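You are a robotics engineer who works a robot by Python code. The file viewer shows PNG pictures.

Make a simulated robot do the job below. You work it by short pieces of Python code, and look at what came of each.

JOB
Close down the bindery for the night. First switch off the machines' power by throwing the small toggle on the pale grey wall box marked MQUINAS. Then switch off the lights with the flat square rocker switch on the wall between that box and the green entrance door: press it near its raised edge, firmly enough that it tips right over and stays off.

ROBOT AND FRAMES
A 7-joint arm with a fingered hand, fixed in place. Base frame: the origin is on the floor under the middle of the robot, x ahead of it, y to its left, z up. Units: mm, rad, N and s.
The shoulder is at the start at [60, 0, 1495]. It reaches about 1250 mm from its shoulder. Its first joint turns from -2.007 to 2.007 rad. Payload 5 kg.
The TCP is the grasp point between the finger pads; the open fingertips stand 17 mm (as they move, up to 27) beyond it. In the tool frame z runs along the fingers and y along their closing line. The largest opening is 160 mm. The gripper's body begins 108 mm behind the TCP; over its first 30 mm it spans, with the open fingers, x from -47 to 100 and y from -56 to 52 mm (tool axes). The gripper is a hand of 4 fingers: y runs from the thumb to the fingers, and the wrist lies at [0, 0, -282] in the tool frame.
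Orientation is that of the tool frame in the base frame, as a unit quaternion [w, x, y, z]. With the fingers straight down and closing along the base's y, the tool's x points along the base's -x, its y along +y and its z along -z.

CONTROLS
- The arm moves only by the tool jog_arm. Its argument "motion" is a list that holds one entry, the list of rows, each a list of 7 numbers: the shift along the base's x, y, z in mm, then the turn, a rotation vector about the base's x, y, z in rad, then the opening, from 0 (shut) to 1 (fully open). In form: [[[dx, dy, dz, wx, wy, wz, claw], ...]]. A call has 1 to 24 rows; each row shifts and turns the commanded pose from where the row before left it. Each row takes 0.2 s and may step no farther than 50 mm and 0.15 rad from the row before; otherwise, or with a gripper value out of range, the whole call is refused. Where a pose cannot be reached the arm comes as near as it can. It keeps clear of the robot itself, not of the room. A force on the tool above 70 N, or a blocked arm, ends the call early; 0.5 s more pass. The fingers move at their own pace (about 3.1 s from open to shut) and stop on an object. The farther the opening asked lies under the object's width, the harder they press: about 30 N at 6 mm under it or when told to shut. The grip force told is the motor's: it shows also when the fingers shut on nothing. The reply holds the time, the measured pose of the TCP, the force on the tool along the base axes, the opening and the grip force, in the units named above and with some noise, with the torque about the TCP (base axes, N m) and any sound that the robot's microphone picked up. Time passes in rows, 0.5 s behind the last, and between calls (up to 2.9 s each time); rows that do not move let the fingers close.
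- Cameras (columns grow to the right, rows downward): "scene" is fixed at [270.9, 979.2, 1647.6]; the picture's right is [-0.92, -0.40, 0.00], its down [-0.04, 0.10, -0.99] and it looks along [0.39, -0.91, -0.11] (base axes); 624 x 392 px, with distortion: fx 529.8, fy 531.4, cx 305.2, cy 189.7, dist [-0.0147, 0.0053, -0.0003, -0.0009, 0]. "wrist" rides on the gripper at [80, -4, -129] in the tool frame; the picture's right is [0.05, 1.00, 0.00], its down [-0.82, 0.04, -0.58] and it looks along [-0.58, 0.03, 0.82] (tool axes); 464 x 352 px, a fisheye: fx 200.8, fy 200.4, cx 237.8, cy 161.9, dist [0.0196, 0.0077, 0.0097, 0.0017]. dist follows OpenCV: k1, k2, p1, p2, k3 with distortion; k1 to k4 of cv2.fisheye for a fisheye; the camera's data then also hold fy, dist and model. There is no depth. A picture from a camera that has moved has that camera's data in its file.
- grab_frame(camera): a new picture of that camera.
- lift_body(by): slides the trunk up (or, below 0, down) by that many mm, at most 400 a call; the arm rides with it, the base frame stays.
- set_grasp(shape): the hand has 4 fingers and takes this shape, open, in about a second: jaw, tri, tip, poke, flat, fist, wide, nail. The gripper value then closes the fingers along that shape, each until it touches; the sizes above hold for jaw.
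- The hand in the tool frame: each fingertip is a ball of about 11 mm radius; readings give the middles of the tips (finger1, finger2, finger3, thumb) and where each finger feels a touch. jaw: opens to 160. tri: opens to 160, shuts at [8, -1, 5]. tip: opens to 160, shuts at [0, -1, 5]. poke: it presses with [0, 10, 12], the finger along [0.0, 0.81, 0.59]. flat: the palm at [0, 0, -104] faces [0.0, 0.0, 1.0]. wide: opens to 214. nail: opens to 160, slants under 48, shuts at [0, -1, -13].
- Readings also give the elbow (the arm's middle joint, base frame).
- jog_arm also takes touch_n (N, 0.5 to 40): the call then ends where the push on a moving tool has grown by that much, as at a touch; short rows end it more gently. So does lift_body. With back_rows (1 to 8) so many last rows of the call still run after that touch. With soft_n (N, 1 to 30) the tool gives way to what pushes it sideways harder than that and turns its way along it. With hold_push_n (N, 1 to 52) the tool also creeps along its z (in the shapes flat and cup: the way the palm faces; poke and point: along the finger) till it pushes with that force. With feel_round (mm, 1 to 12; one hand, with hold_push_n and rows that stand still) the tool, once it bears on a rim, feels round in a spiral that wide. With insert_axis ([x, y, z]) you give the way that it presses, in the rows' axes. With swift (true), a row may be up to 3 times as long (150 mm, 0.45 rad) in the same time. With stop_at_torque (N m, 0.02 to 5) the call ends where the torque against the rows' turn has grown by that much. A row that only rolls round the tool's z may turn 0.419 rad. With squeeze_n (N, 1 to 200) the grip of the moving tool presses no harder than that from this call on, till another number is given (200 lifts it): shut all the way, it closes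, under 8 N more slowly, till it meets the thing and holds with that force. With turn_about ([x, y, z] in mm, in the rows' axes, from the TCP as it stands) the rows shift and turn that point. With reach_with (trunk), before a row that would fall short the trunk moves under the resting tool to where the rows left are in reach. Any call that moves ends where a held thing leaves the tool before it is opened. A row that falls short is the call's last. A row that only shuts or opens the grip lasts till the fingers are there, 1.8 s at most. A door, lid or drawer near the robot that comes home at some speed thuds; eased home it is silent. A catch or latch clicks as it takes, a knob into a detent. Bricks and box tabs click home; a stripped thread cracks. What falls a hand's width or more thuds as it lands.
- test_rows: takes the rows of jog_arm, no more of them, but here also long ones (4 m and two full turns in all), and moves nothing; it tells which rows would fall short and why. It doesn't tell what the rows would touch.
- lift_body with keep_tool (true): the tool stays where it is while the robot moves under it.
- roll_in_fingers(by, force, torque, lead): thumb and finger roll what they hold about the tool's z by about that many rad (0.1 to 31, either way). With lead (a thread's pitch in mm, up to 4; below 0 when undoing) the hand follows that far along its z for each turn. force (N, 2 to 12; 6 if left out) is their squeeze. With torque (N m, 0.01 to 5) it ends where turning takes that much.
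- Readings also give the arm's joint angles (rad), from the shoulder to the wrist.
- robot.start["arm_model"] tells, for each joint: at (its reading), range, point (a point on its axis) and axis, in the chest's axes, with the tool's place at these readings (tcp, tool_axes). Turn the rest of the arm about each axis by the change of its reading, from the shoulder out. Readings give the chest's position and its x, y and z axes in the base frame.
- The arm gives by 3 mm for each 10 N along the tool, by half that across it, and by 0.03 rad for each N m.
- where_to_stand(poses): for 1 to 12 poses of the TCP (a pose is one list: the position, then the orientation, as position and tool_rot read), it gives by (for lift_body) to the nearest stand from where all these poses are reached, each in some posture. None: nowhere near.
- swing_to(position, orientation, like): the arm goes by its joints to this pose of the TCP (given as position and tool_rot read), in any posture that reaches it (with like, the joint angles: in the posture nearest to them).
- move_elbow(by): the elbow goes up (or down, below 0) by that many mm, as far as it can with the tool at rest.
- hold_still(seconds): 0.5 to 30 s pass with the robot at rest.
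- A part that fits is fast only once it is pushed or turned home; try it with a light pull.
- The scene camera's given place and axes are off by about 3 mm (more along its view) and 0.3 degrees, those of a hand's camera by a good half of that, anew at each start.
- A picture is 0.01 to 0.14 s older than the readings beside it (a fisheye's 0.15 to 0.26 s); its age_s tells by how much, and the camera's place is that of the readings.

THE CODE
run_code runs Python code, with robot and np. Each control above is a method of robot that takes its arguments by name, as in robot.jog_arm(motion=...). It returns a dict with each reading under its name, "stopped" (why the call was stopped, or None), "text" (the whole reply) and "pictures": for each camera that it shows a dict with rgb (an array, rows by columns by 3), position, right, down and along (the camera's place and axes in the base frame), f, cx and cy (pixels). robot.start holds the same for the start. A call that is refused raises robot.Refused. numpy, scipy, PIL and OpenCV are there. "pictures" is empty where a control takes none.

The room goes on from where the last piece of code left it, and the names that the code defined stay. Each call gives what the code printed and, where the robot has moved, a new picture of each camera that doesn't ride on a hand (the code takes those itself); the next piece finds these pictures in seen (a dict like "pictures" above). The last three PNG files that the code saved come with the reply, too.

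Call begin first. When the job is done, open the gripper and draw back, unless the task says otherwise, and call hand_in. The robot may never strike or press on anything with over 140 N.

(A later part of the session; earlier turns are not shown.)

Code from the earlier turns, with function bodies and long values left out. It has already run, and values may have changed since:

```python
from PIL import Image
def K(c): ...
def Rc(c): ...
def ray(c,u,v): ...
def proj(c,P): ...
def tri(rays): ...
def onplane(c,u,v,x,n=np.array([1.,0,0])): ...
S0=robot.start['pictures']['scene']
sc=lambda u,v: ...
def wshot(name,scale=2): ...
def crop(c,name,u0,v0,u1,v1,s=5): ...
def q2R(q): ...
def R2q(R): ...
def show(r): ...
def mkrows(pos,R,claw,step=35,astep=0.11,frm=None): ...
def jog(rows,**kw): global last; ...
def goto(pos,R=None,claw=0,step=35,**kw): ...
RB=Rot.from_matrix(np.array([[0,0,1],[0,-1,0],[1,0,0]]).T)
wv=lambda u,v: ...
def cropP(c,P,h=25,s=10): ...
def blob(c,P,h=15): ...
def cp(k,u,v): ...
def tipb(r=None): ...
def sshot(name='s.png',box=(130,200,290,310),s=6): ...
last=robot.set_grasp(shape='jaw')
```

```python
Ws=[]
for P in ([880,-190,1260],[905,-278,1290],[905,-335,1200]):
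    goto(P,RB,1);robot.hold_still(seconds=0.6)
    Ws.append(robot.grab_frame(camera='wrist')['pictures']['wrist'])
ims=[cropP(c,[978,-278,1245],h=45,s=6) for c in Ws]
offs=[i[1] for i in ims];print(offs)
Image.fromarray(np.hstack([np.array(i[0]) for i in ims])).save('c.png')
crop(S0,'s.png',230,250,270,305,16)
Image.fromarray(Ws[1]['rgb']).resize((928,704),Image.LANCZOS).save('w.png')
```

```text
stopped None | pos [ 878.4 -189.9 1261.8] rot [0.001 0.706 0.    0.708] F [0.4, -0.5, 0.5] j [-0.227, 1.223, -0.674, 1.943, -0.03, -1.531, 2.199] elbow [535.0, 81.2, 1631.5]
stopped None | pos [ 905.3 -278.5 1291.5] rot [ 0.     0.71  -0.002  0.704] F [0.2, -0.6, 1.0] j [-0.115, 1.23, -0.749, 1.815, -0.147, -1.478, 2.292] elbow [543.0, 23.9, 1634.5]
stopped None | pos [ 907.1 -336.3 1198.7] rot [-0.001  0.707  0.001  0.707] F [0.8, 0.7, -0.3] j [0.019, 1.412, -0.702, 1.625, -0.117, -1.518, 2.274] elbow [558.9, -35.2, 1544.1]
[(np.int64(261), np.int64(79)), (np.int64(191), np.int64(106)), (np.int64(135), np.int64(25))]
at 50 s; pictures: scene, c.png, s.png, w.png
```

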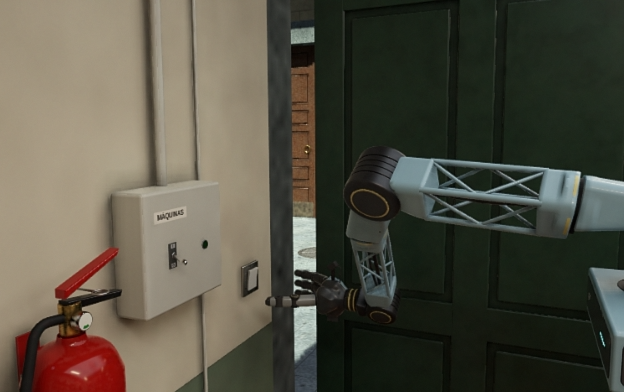

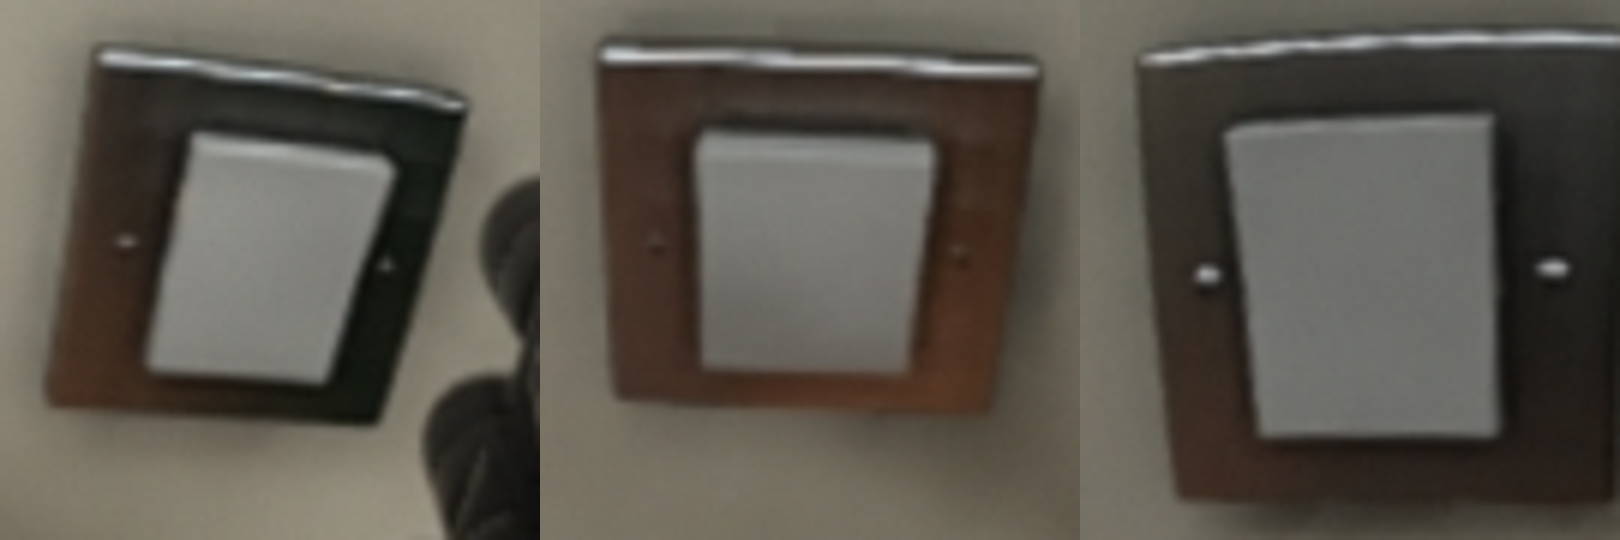

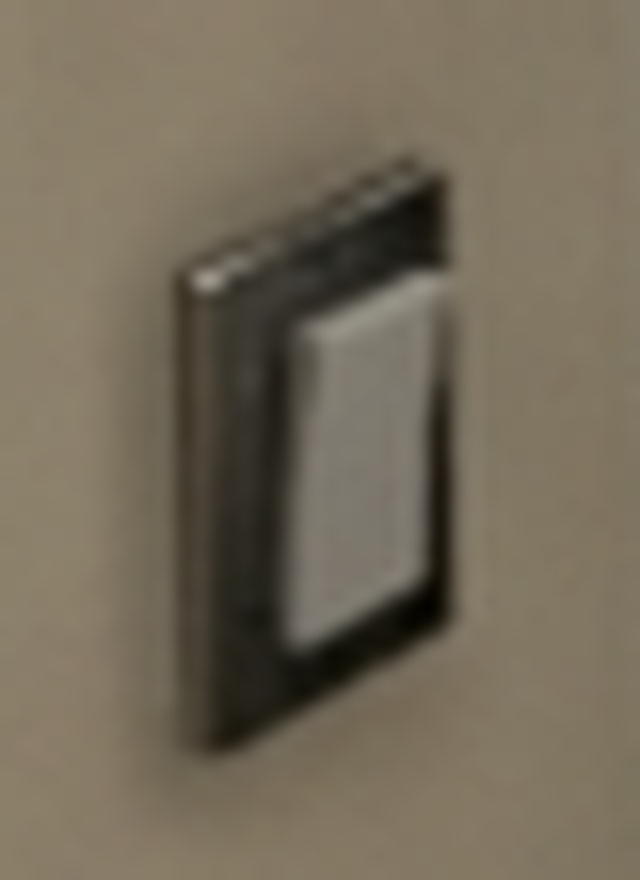

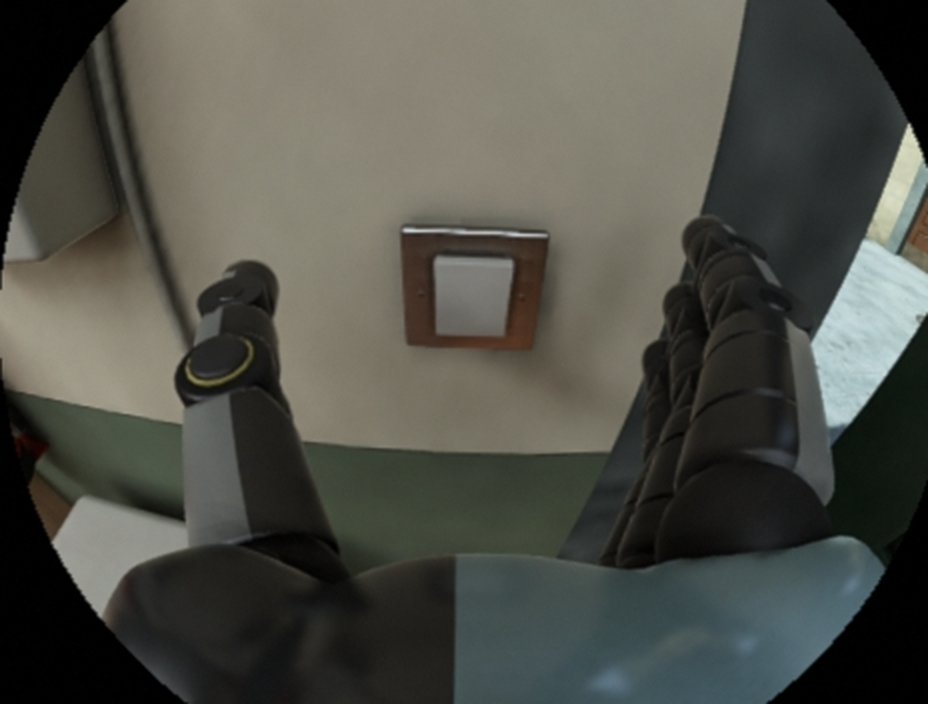

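```python
def cp(k,u,v): return (offs[k][0]+(u-540*k+.5)/6-.5,offs[k][1]+(v+.5)/6-.5)
for n,pts in dict(TL=[(193,156),(695,156),(1226,137)],TR=[(397,176),(936,162),(1494,124)],BL=[(146,371),(702,369),(1259,436)],BR=[(326,384),(908,374),(1500,436)],sL=[(126,243),(657,245),(1208,276)],sR=[(386,266),(959,254),(1553,269)],fBL=[(46,405),(616,401),(1178,499)]).items():
    print(n,tri([ray(c,*cp(k,*pts[k])) for k,c in enumerate(Ws)]))
```

```text
TL (array([ 980.46281492, -255.38311453, 1268.35125628]), [0.869574501075825, 1.0200259462119696, 0.4164497567249301])
TR (array([ 979.9941777 , -300.75102091, 1269.13796815]), [1.0235627263706177, 1.3343905569815344, 0.42123996009344644])
BL (array([ 986.33935767, -255.58648622, 1213.76931225]), [0.5390702646709709, 0.7423580989432489, 0.4334277409822013])
BR (array([ 987.43413612, -300.59770186, 1213.35464915]), [0.8006902844345873, 1.0696209644958488, 0.44339159231446273])
sL (array([ 989.52387967, -246.68967216, 1243.37347465]), [0.5287768851382584, 0.9567068895114448, 0.5012477555234405])
sR (array([ 990.35082339, -309.16927418, 1243.38550061]), [0.8093247231804872, 1.2295531730738478, 0.589444144817078])
fBL (array([ 991.98017027, -235.03998468, 1199.60117653]), [0.508219059070378, 0.4347620911631581, 0.5218260176842558])
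at 50 s; pictures: none, as the robot has not moved
```

```python
goto([905,-278,1260],RB,1)
last=robot.set_grasp(shape='poke');show(last)
goto([945,-278,1260],RB,0,step=10)
last=robot.hold_still(seconds=0.6);print(tipb(),last['fingertips'])
e=np.array([955,-278,1260])-tipb()
jog([[*map(float,e),0,0,0,0]],touch_n=4);print(tipb())
sshot(box=(220,240,330,320),s=8)
```

```text
stopped None | pos [ 903.7 -273.5 1258.6] rot [0.001 0.707 0.    0.707] F [-0.2, 0.3, 0.1] j [-0.101, 1.276, -0.717, 1.791, -0.115, -1.501, 2.264] elbow [547.3, 20.1, 1605.8]
stopped None | pos [ 903.7 -274.6 1257.9] rot [0.    0.707 0.    0.707] F [-0.1, -0.6, 0.3] j [-0.101, 1.276, -0.717, 1.791, -0.115, -1.501, 2.265] elbow [547.3, 20.1, 1605.8]
stopped None | pos [ 946.1 -279.  1262. ] rot [-0.001  0.707  0.002  0.708] F [0.1, 0.6, -0.7] j [-0.087, 1.297, -0.712, 1.681, -0.113, -1.417, 2.274] elbow [546.7, 13.9, 1600.6]
[ 949.69971331 -278.69462558 1262.19971331] [[29.8, 14.2, -39.7], [-0.4, 14.2, -39.0], [-29.2, 14.4, -39.3], [0.2, -0.2, 3.6]]
stopped None | pos [ 951.9 -279.5 1260.1] rot [0.    0.707 0.    0.707] F [-0.3, 0.2, 0.0] j [-0.084, 1.302, -0.709, 1.665, -0.112, -1.407, 2.272] elbow [549.9, 12.4, 1598.5]
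[ 955.5 -279.3 1260.3]
at 57 s; pictures: scene, s.png
```

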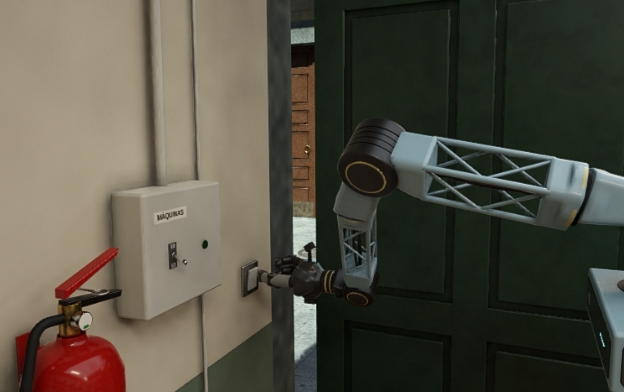

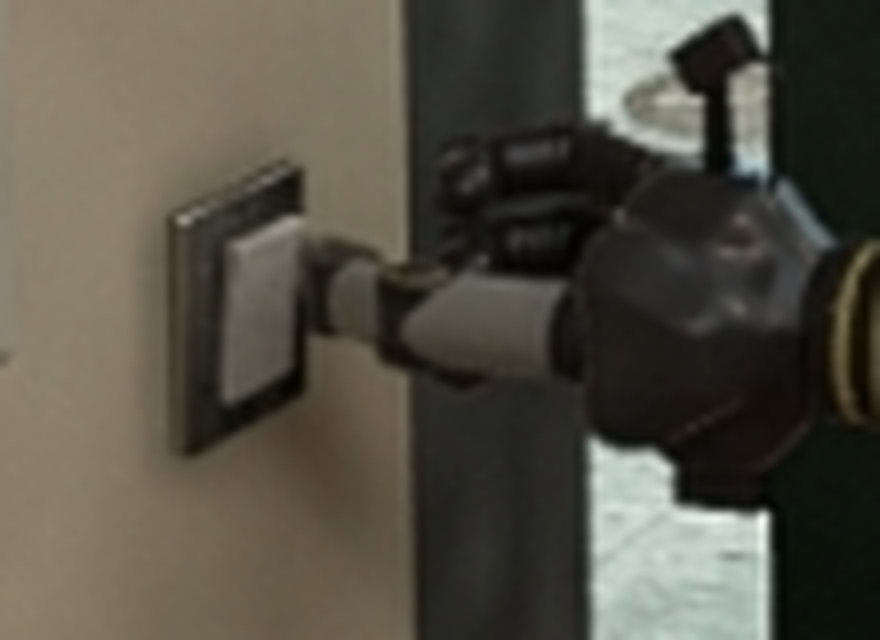

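```python
jog([[2,0.2,0,0,0,0,0]]*5,touch_n=4);print(tipb())
jog([[1,0,0,0,0,0,0]]*16,touch_n=10)
print(last['text']);print(tipb())
sshot(box=(220,240,330,320),s=8)
```

```text
stopped None | pos [ 960.6 -278.1 1259.7] rot [0.    0.707 0.001 0.707] F [-1.4, 0.6, 0.5] j [-0.08, 1.304, -0.703, 1.639, -0.112, -1.384, 2.271] elbow [551.1, 11.9, 1596.2]
   >> touch: [-, -, -, [8.2, 5.5, 18.6]]
[ 964.19971331 -277.89462558 1259.89971331]
stopped stopped in row 9: the force on the tool changed by as much as was asked; the commanded pose now lies on the row's line, as far along as the tool got | pos [ 962.9 -277.6 1259.9] rot [ 0.     0.708 -0.001  0.706] F [-3.6, -0.8, 0.0] j [-0.086, 1.302, -0.71, 1.635, -0.11, -1.374, 2.276] elbow [549.4, 12.8, 1592.8]
   >> touch: [-, -, -, [-7.6, 4.9, 19.4]]
   >> heard: click
t: 60.5
position: [962.9, -277.6, 1259.9]
tool_rot: [0.0, 0.708, -0.001, 0.706]
ft_force: [-3.6, -0.8, 0.0]
moment: [-0.02, 0.01, 0.0]
gripper_width: 0.1
grasp_force: 0.1
shape: poke
fingertips: [[29.8, 14.2, -39.7], [-0.4, 14.2, -39.0], [-29.2, 14.4, -39.3], [0.5, 0.5, 4.4]]
touch: [-, -, -, [-7.6, 4.9, 19.4]]
joint angles: [-0.086, 1.302, -0.71, 1.635, -0.11, -1.374, 2.276]
elbow: [549.4, 12.8, 1592.8]
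joints allow a turn about the tool's z of: [2.618, -2.443]
trunk travel left (down, up): [-849.0, 141.0]
chest position: [-0.9, 0.4, 1493.6]
chest axes: [[1.0, -0.0002, 0.0001], [0.0002, 1.0, 0.0], [-0.0001, 0.0, 1.0]]
heard: click
stopped in row 9: the force on the tool changed by as much as was asked; the commanded pose now lies on the row's line, as far along as the tool got
[ 967.3006837  -278.10692187 1260.38683997]
at 60 s; pictures: scene, s.png
```

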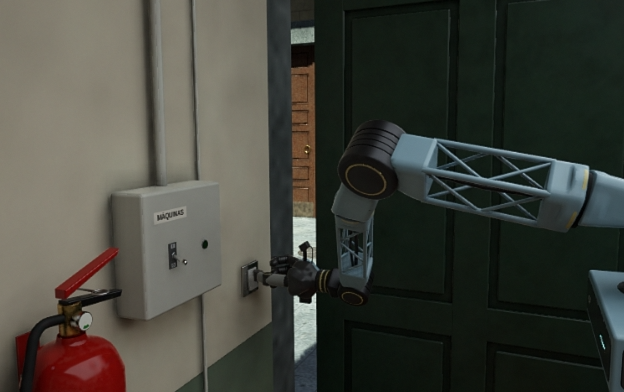

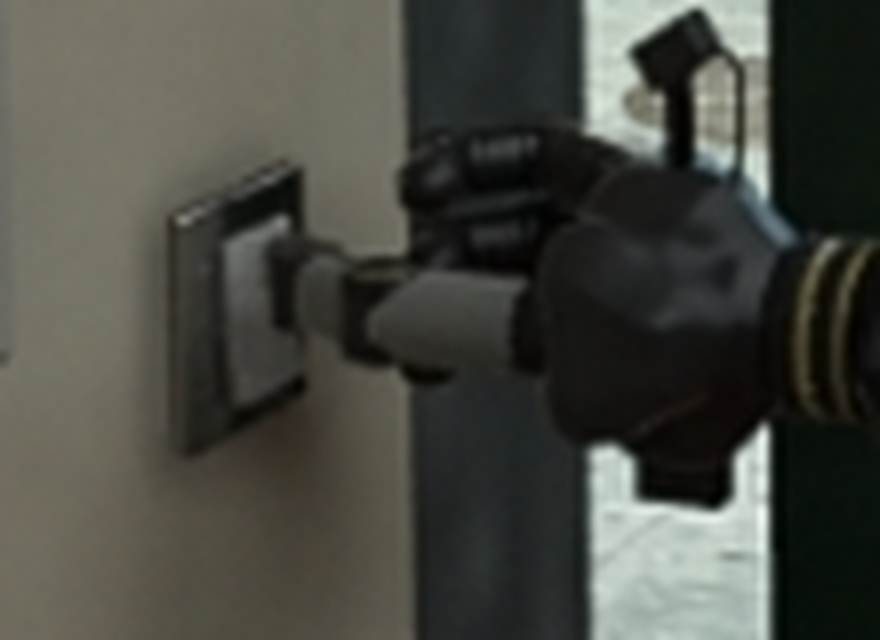

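```python
jog([[-5,0,0,0,0,0,0]]*2+[[-20,0,0,0,0,0,0]]*3)
last=robot.set_grasp(shape='jaw');show(last)
Ws2=[]
for P in ([905,-335,1200],[905,-278,1290],[880,-190,1260]):
    goto(P,RB,1);robot.hold_still(seconds=0.6)
    Ws2.insert(0,robot.grab_frame(camera='wrist')['pictures']['wrist'])
ims=[cropP(c,[978,-278,1245],h=45,s=6) for c in Ws2]
offs=[i[1] for i in ims];print(offs)
Image.fromarray(np.hstack([np.array(i[0]) for i in ims])).save('c.png')
goto([780,-200,1330],RB,1)
last=robot.hold_still(seconds=4);show(last)
S1=robot.grab_frame(camera='scene')['pictures']['scene']
Image.fromarray(np.hstack([c['rgb'][225:305,160:270] for c in (S0,S1)])).resize((1540,560),Image.LANCZOS).save('s.png')
```

```text
stopped None | pos [ 895.1 -277.2 1258.7] rot [0.    0.707 0.    0.707] F [0.0, 0.0, -0.6] j [-0.089, 1.265, -0.71, 1.812, -0.129, -1.518, 2.255] elbow [546.3, 10.6, 1612.6]
stopped None | pos [ 895.5 -277.2 1258.3] rot [-0.001  0.708  0.001  0.707] F [0.3, -0.3, 1.1] j [-0.089, 1.267, -0.71, 1.81, -0.129, -1.52, 2.255] elbow [546.5, 16.2, 1608.3]
stopped None | pos [ 904.8 -335.5 1200.9] rot [ 0.001  0.706 -0.002  0.708] F [-0.7, 0.8, 0.2] j [0.016, 1.407, -0.698, 1.637, -0.113, -1.522, 2.271] elbow [557.0, -35.3, 1549.1]
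stopped None | pos [ 905.1 -277.7 1290.2] rot [ 0.001  0.707 -0.003  0.707] F [-0.2, -0.3, -0.3] j [-0.101, 1.227, -0.724, 1.812, -0.143, -1.482, 2.267] elbow [542.1, 18.8, 1634.2]
stopped None | pos [ 880.2 -189.9 1259.6] rot [-0.001  0.707  0.     0.708] F [0.0, -0.7, -0.7] j [-0.209, 1.227, -0.653, 1.929, -0.035, -1.534, 2.182] elbow [536.2, 73.7, 1632.2]
[(np.int64(264), np.int64(78)), (np.int64(191), np.int64(105)), (np.int64(138), np.int64(27))]
stopped None | pos [ 781.4 -199.5 1328.8] rot [0.003 0.708 0.001 0.706] F [0.1, 0.1, 0.1] j [-0.241, 1.1, -0.747, 2.206, -0.129, -1.691, 2.206] elbow [514.0, 81.2, 1699.1]
stopped None | pos [ 781.7 -199.5 1328.7] rot [0.002 0.707 0.003 0.707] F [-0.7, -0.1, 0.0] j [-0.239, 1.101, -0.747, 2.204, -0.127, -1.695, 2.206] elbow [514.3, 80.6, 1694.5]
at 73 s; pictures: scene, c.png, s.png
```

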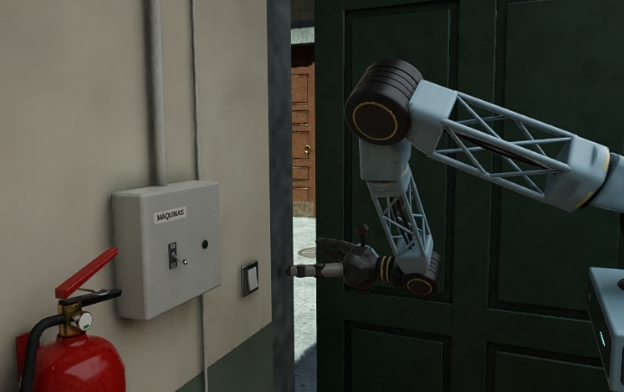

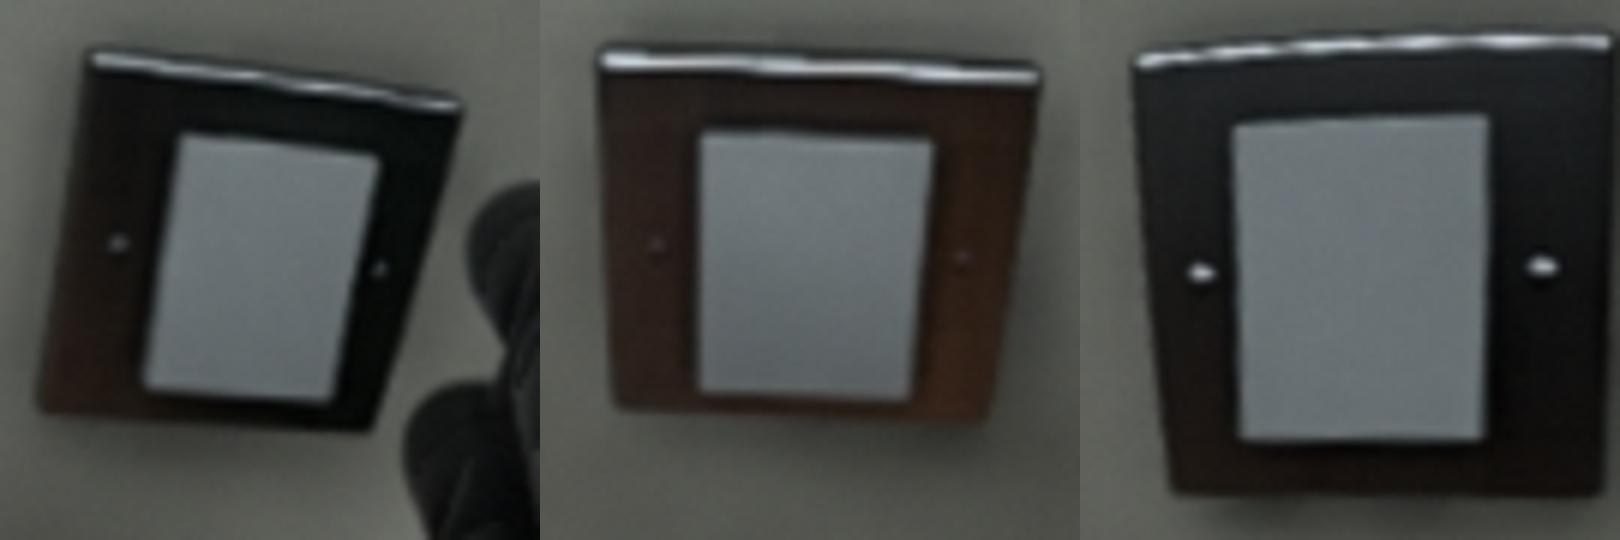

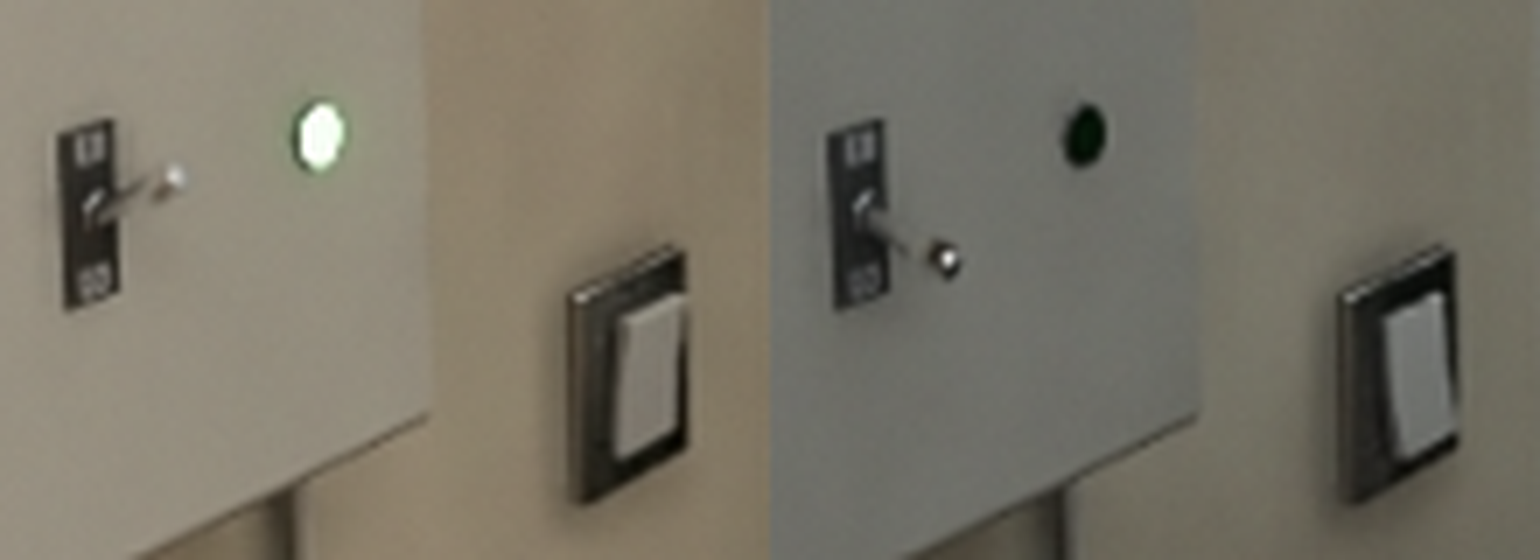

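```python
for n,pts in dict(TL=[(181,133),(701,131),(1233,125)],TR=[(380,157),(934,141),(1489,116)],BL=[(143,387),(698,393),(1240,439)],BR=[(332,402),(910,401),(1484,439)],sL=[(118,243),(657,246),(1201,273)]).items():
    print(n,tri([ray(c,*cp(k,*pts[k])) for k,c in enumerate(Ws2)]))
```

```text
TL (array([ 985.90332886, -255.64000235, 1270.73176255]), [0.4536457063154726, 0.30769727018833476, 0.5877310389475775])
TR (array([ 985.18771117, -300.17889873, 1270.92578817]), [0.2172471304905452, 0.07950804249263366, 0.2936440617420061])
BL (array([ 977.74011784, -255.39158829, 1214.95201224]), [0.6351630747444195, 0.8500811793821591, 0.9669058868846041])
BR (array([ 976.88630585, -300.12592912, 1215.22096892]), [0.5215439862874824, 0.41899375240859565, 0.8754821524203256])
sL (array([ 988.06988532, -246.72285021, 1244.04499458]), [0.3911932468719587, 0.6788307368751613, 0.8689860600994777])
at 73 s; pictures: none, as the robot has not moved
```

Request:
hand_in()

```text
Handed in.
```

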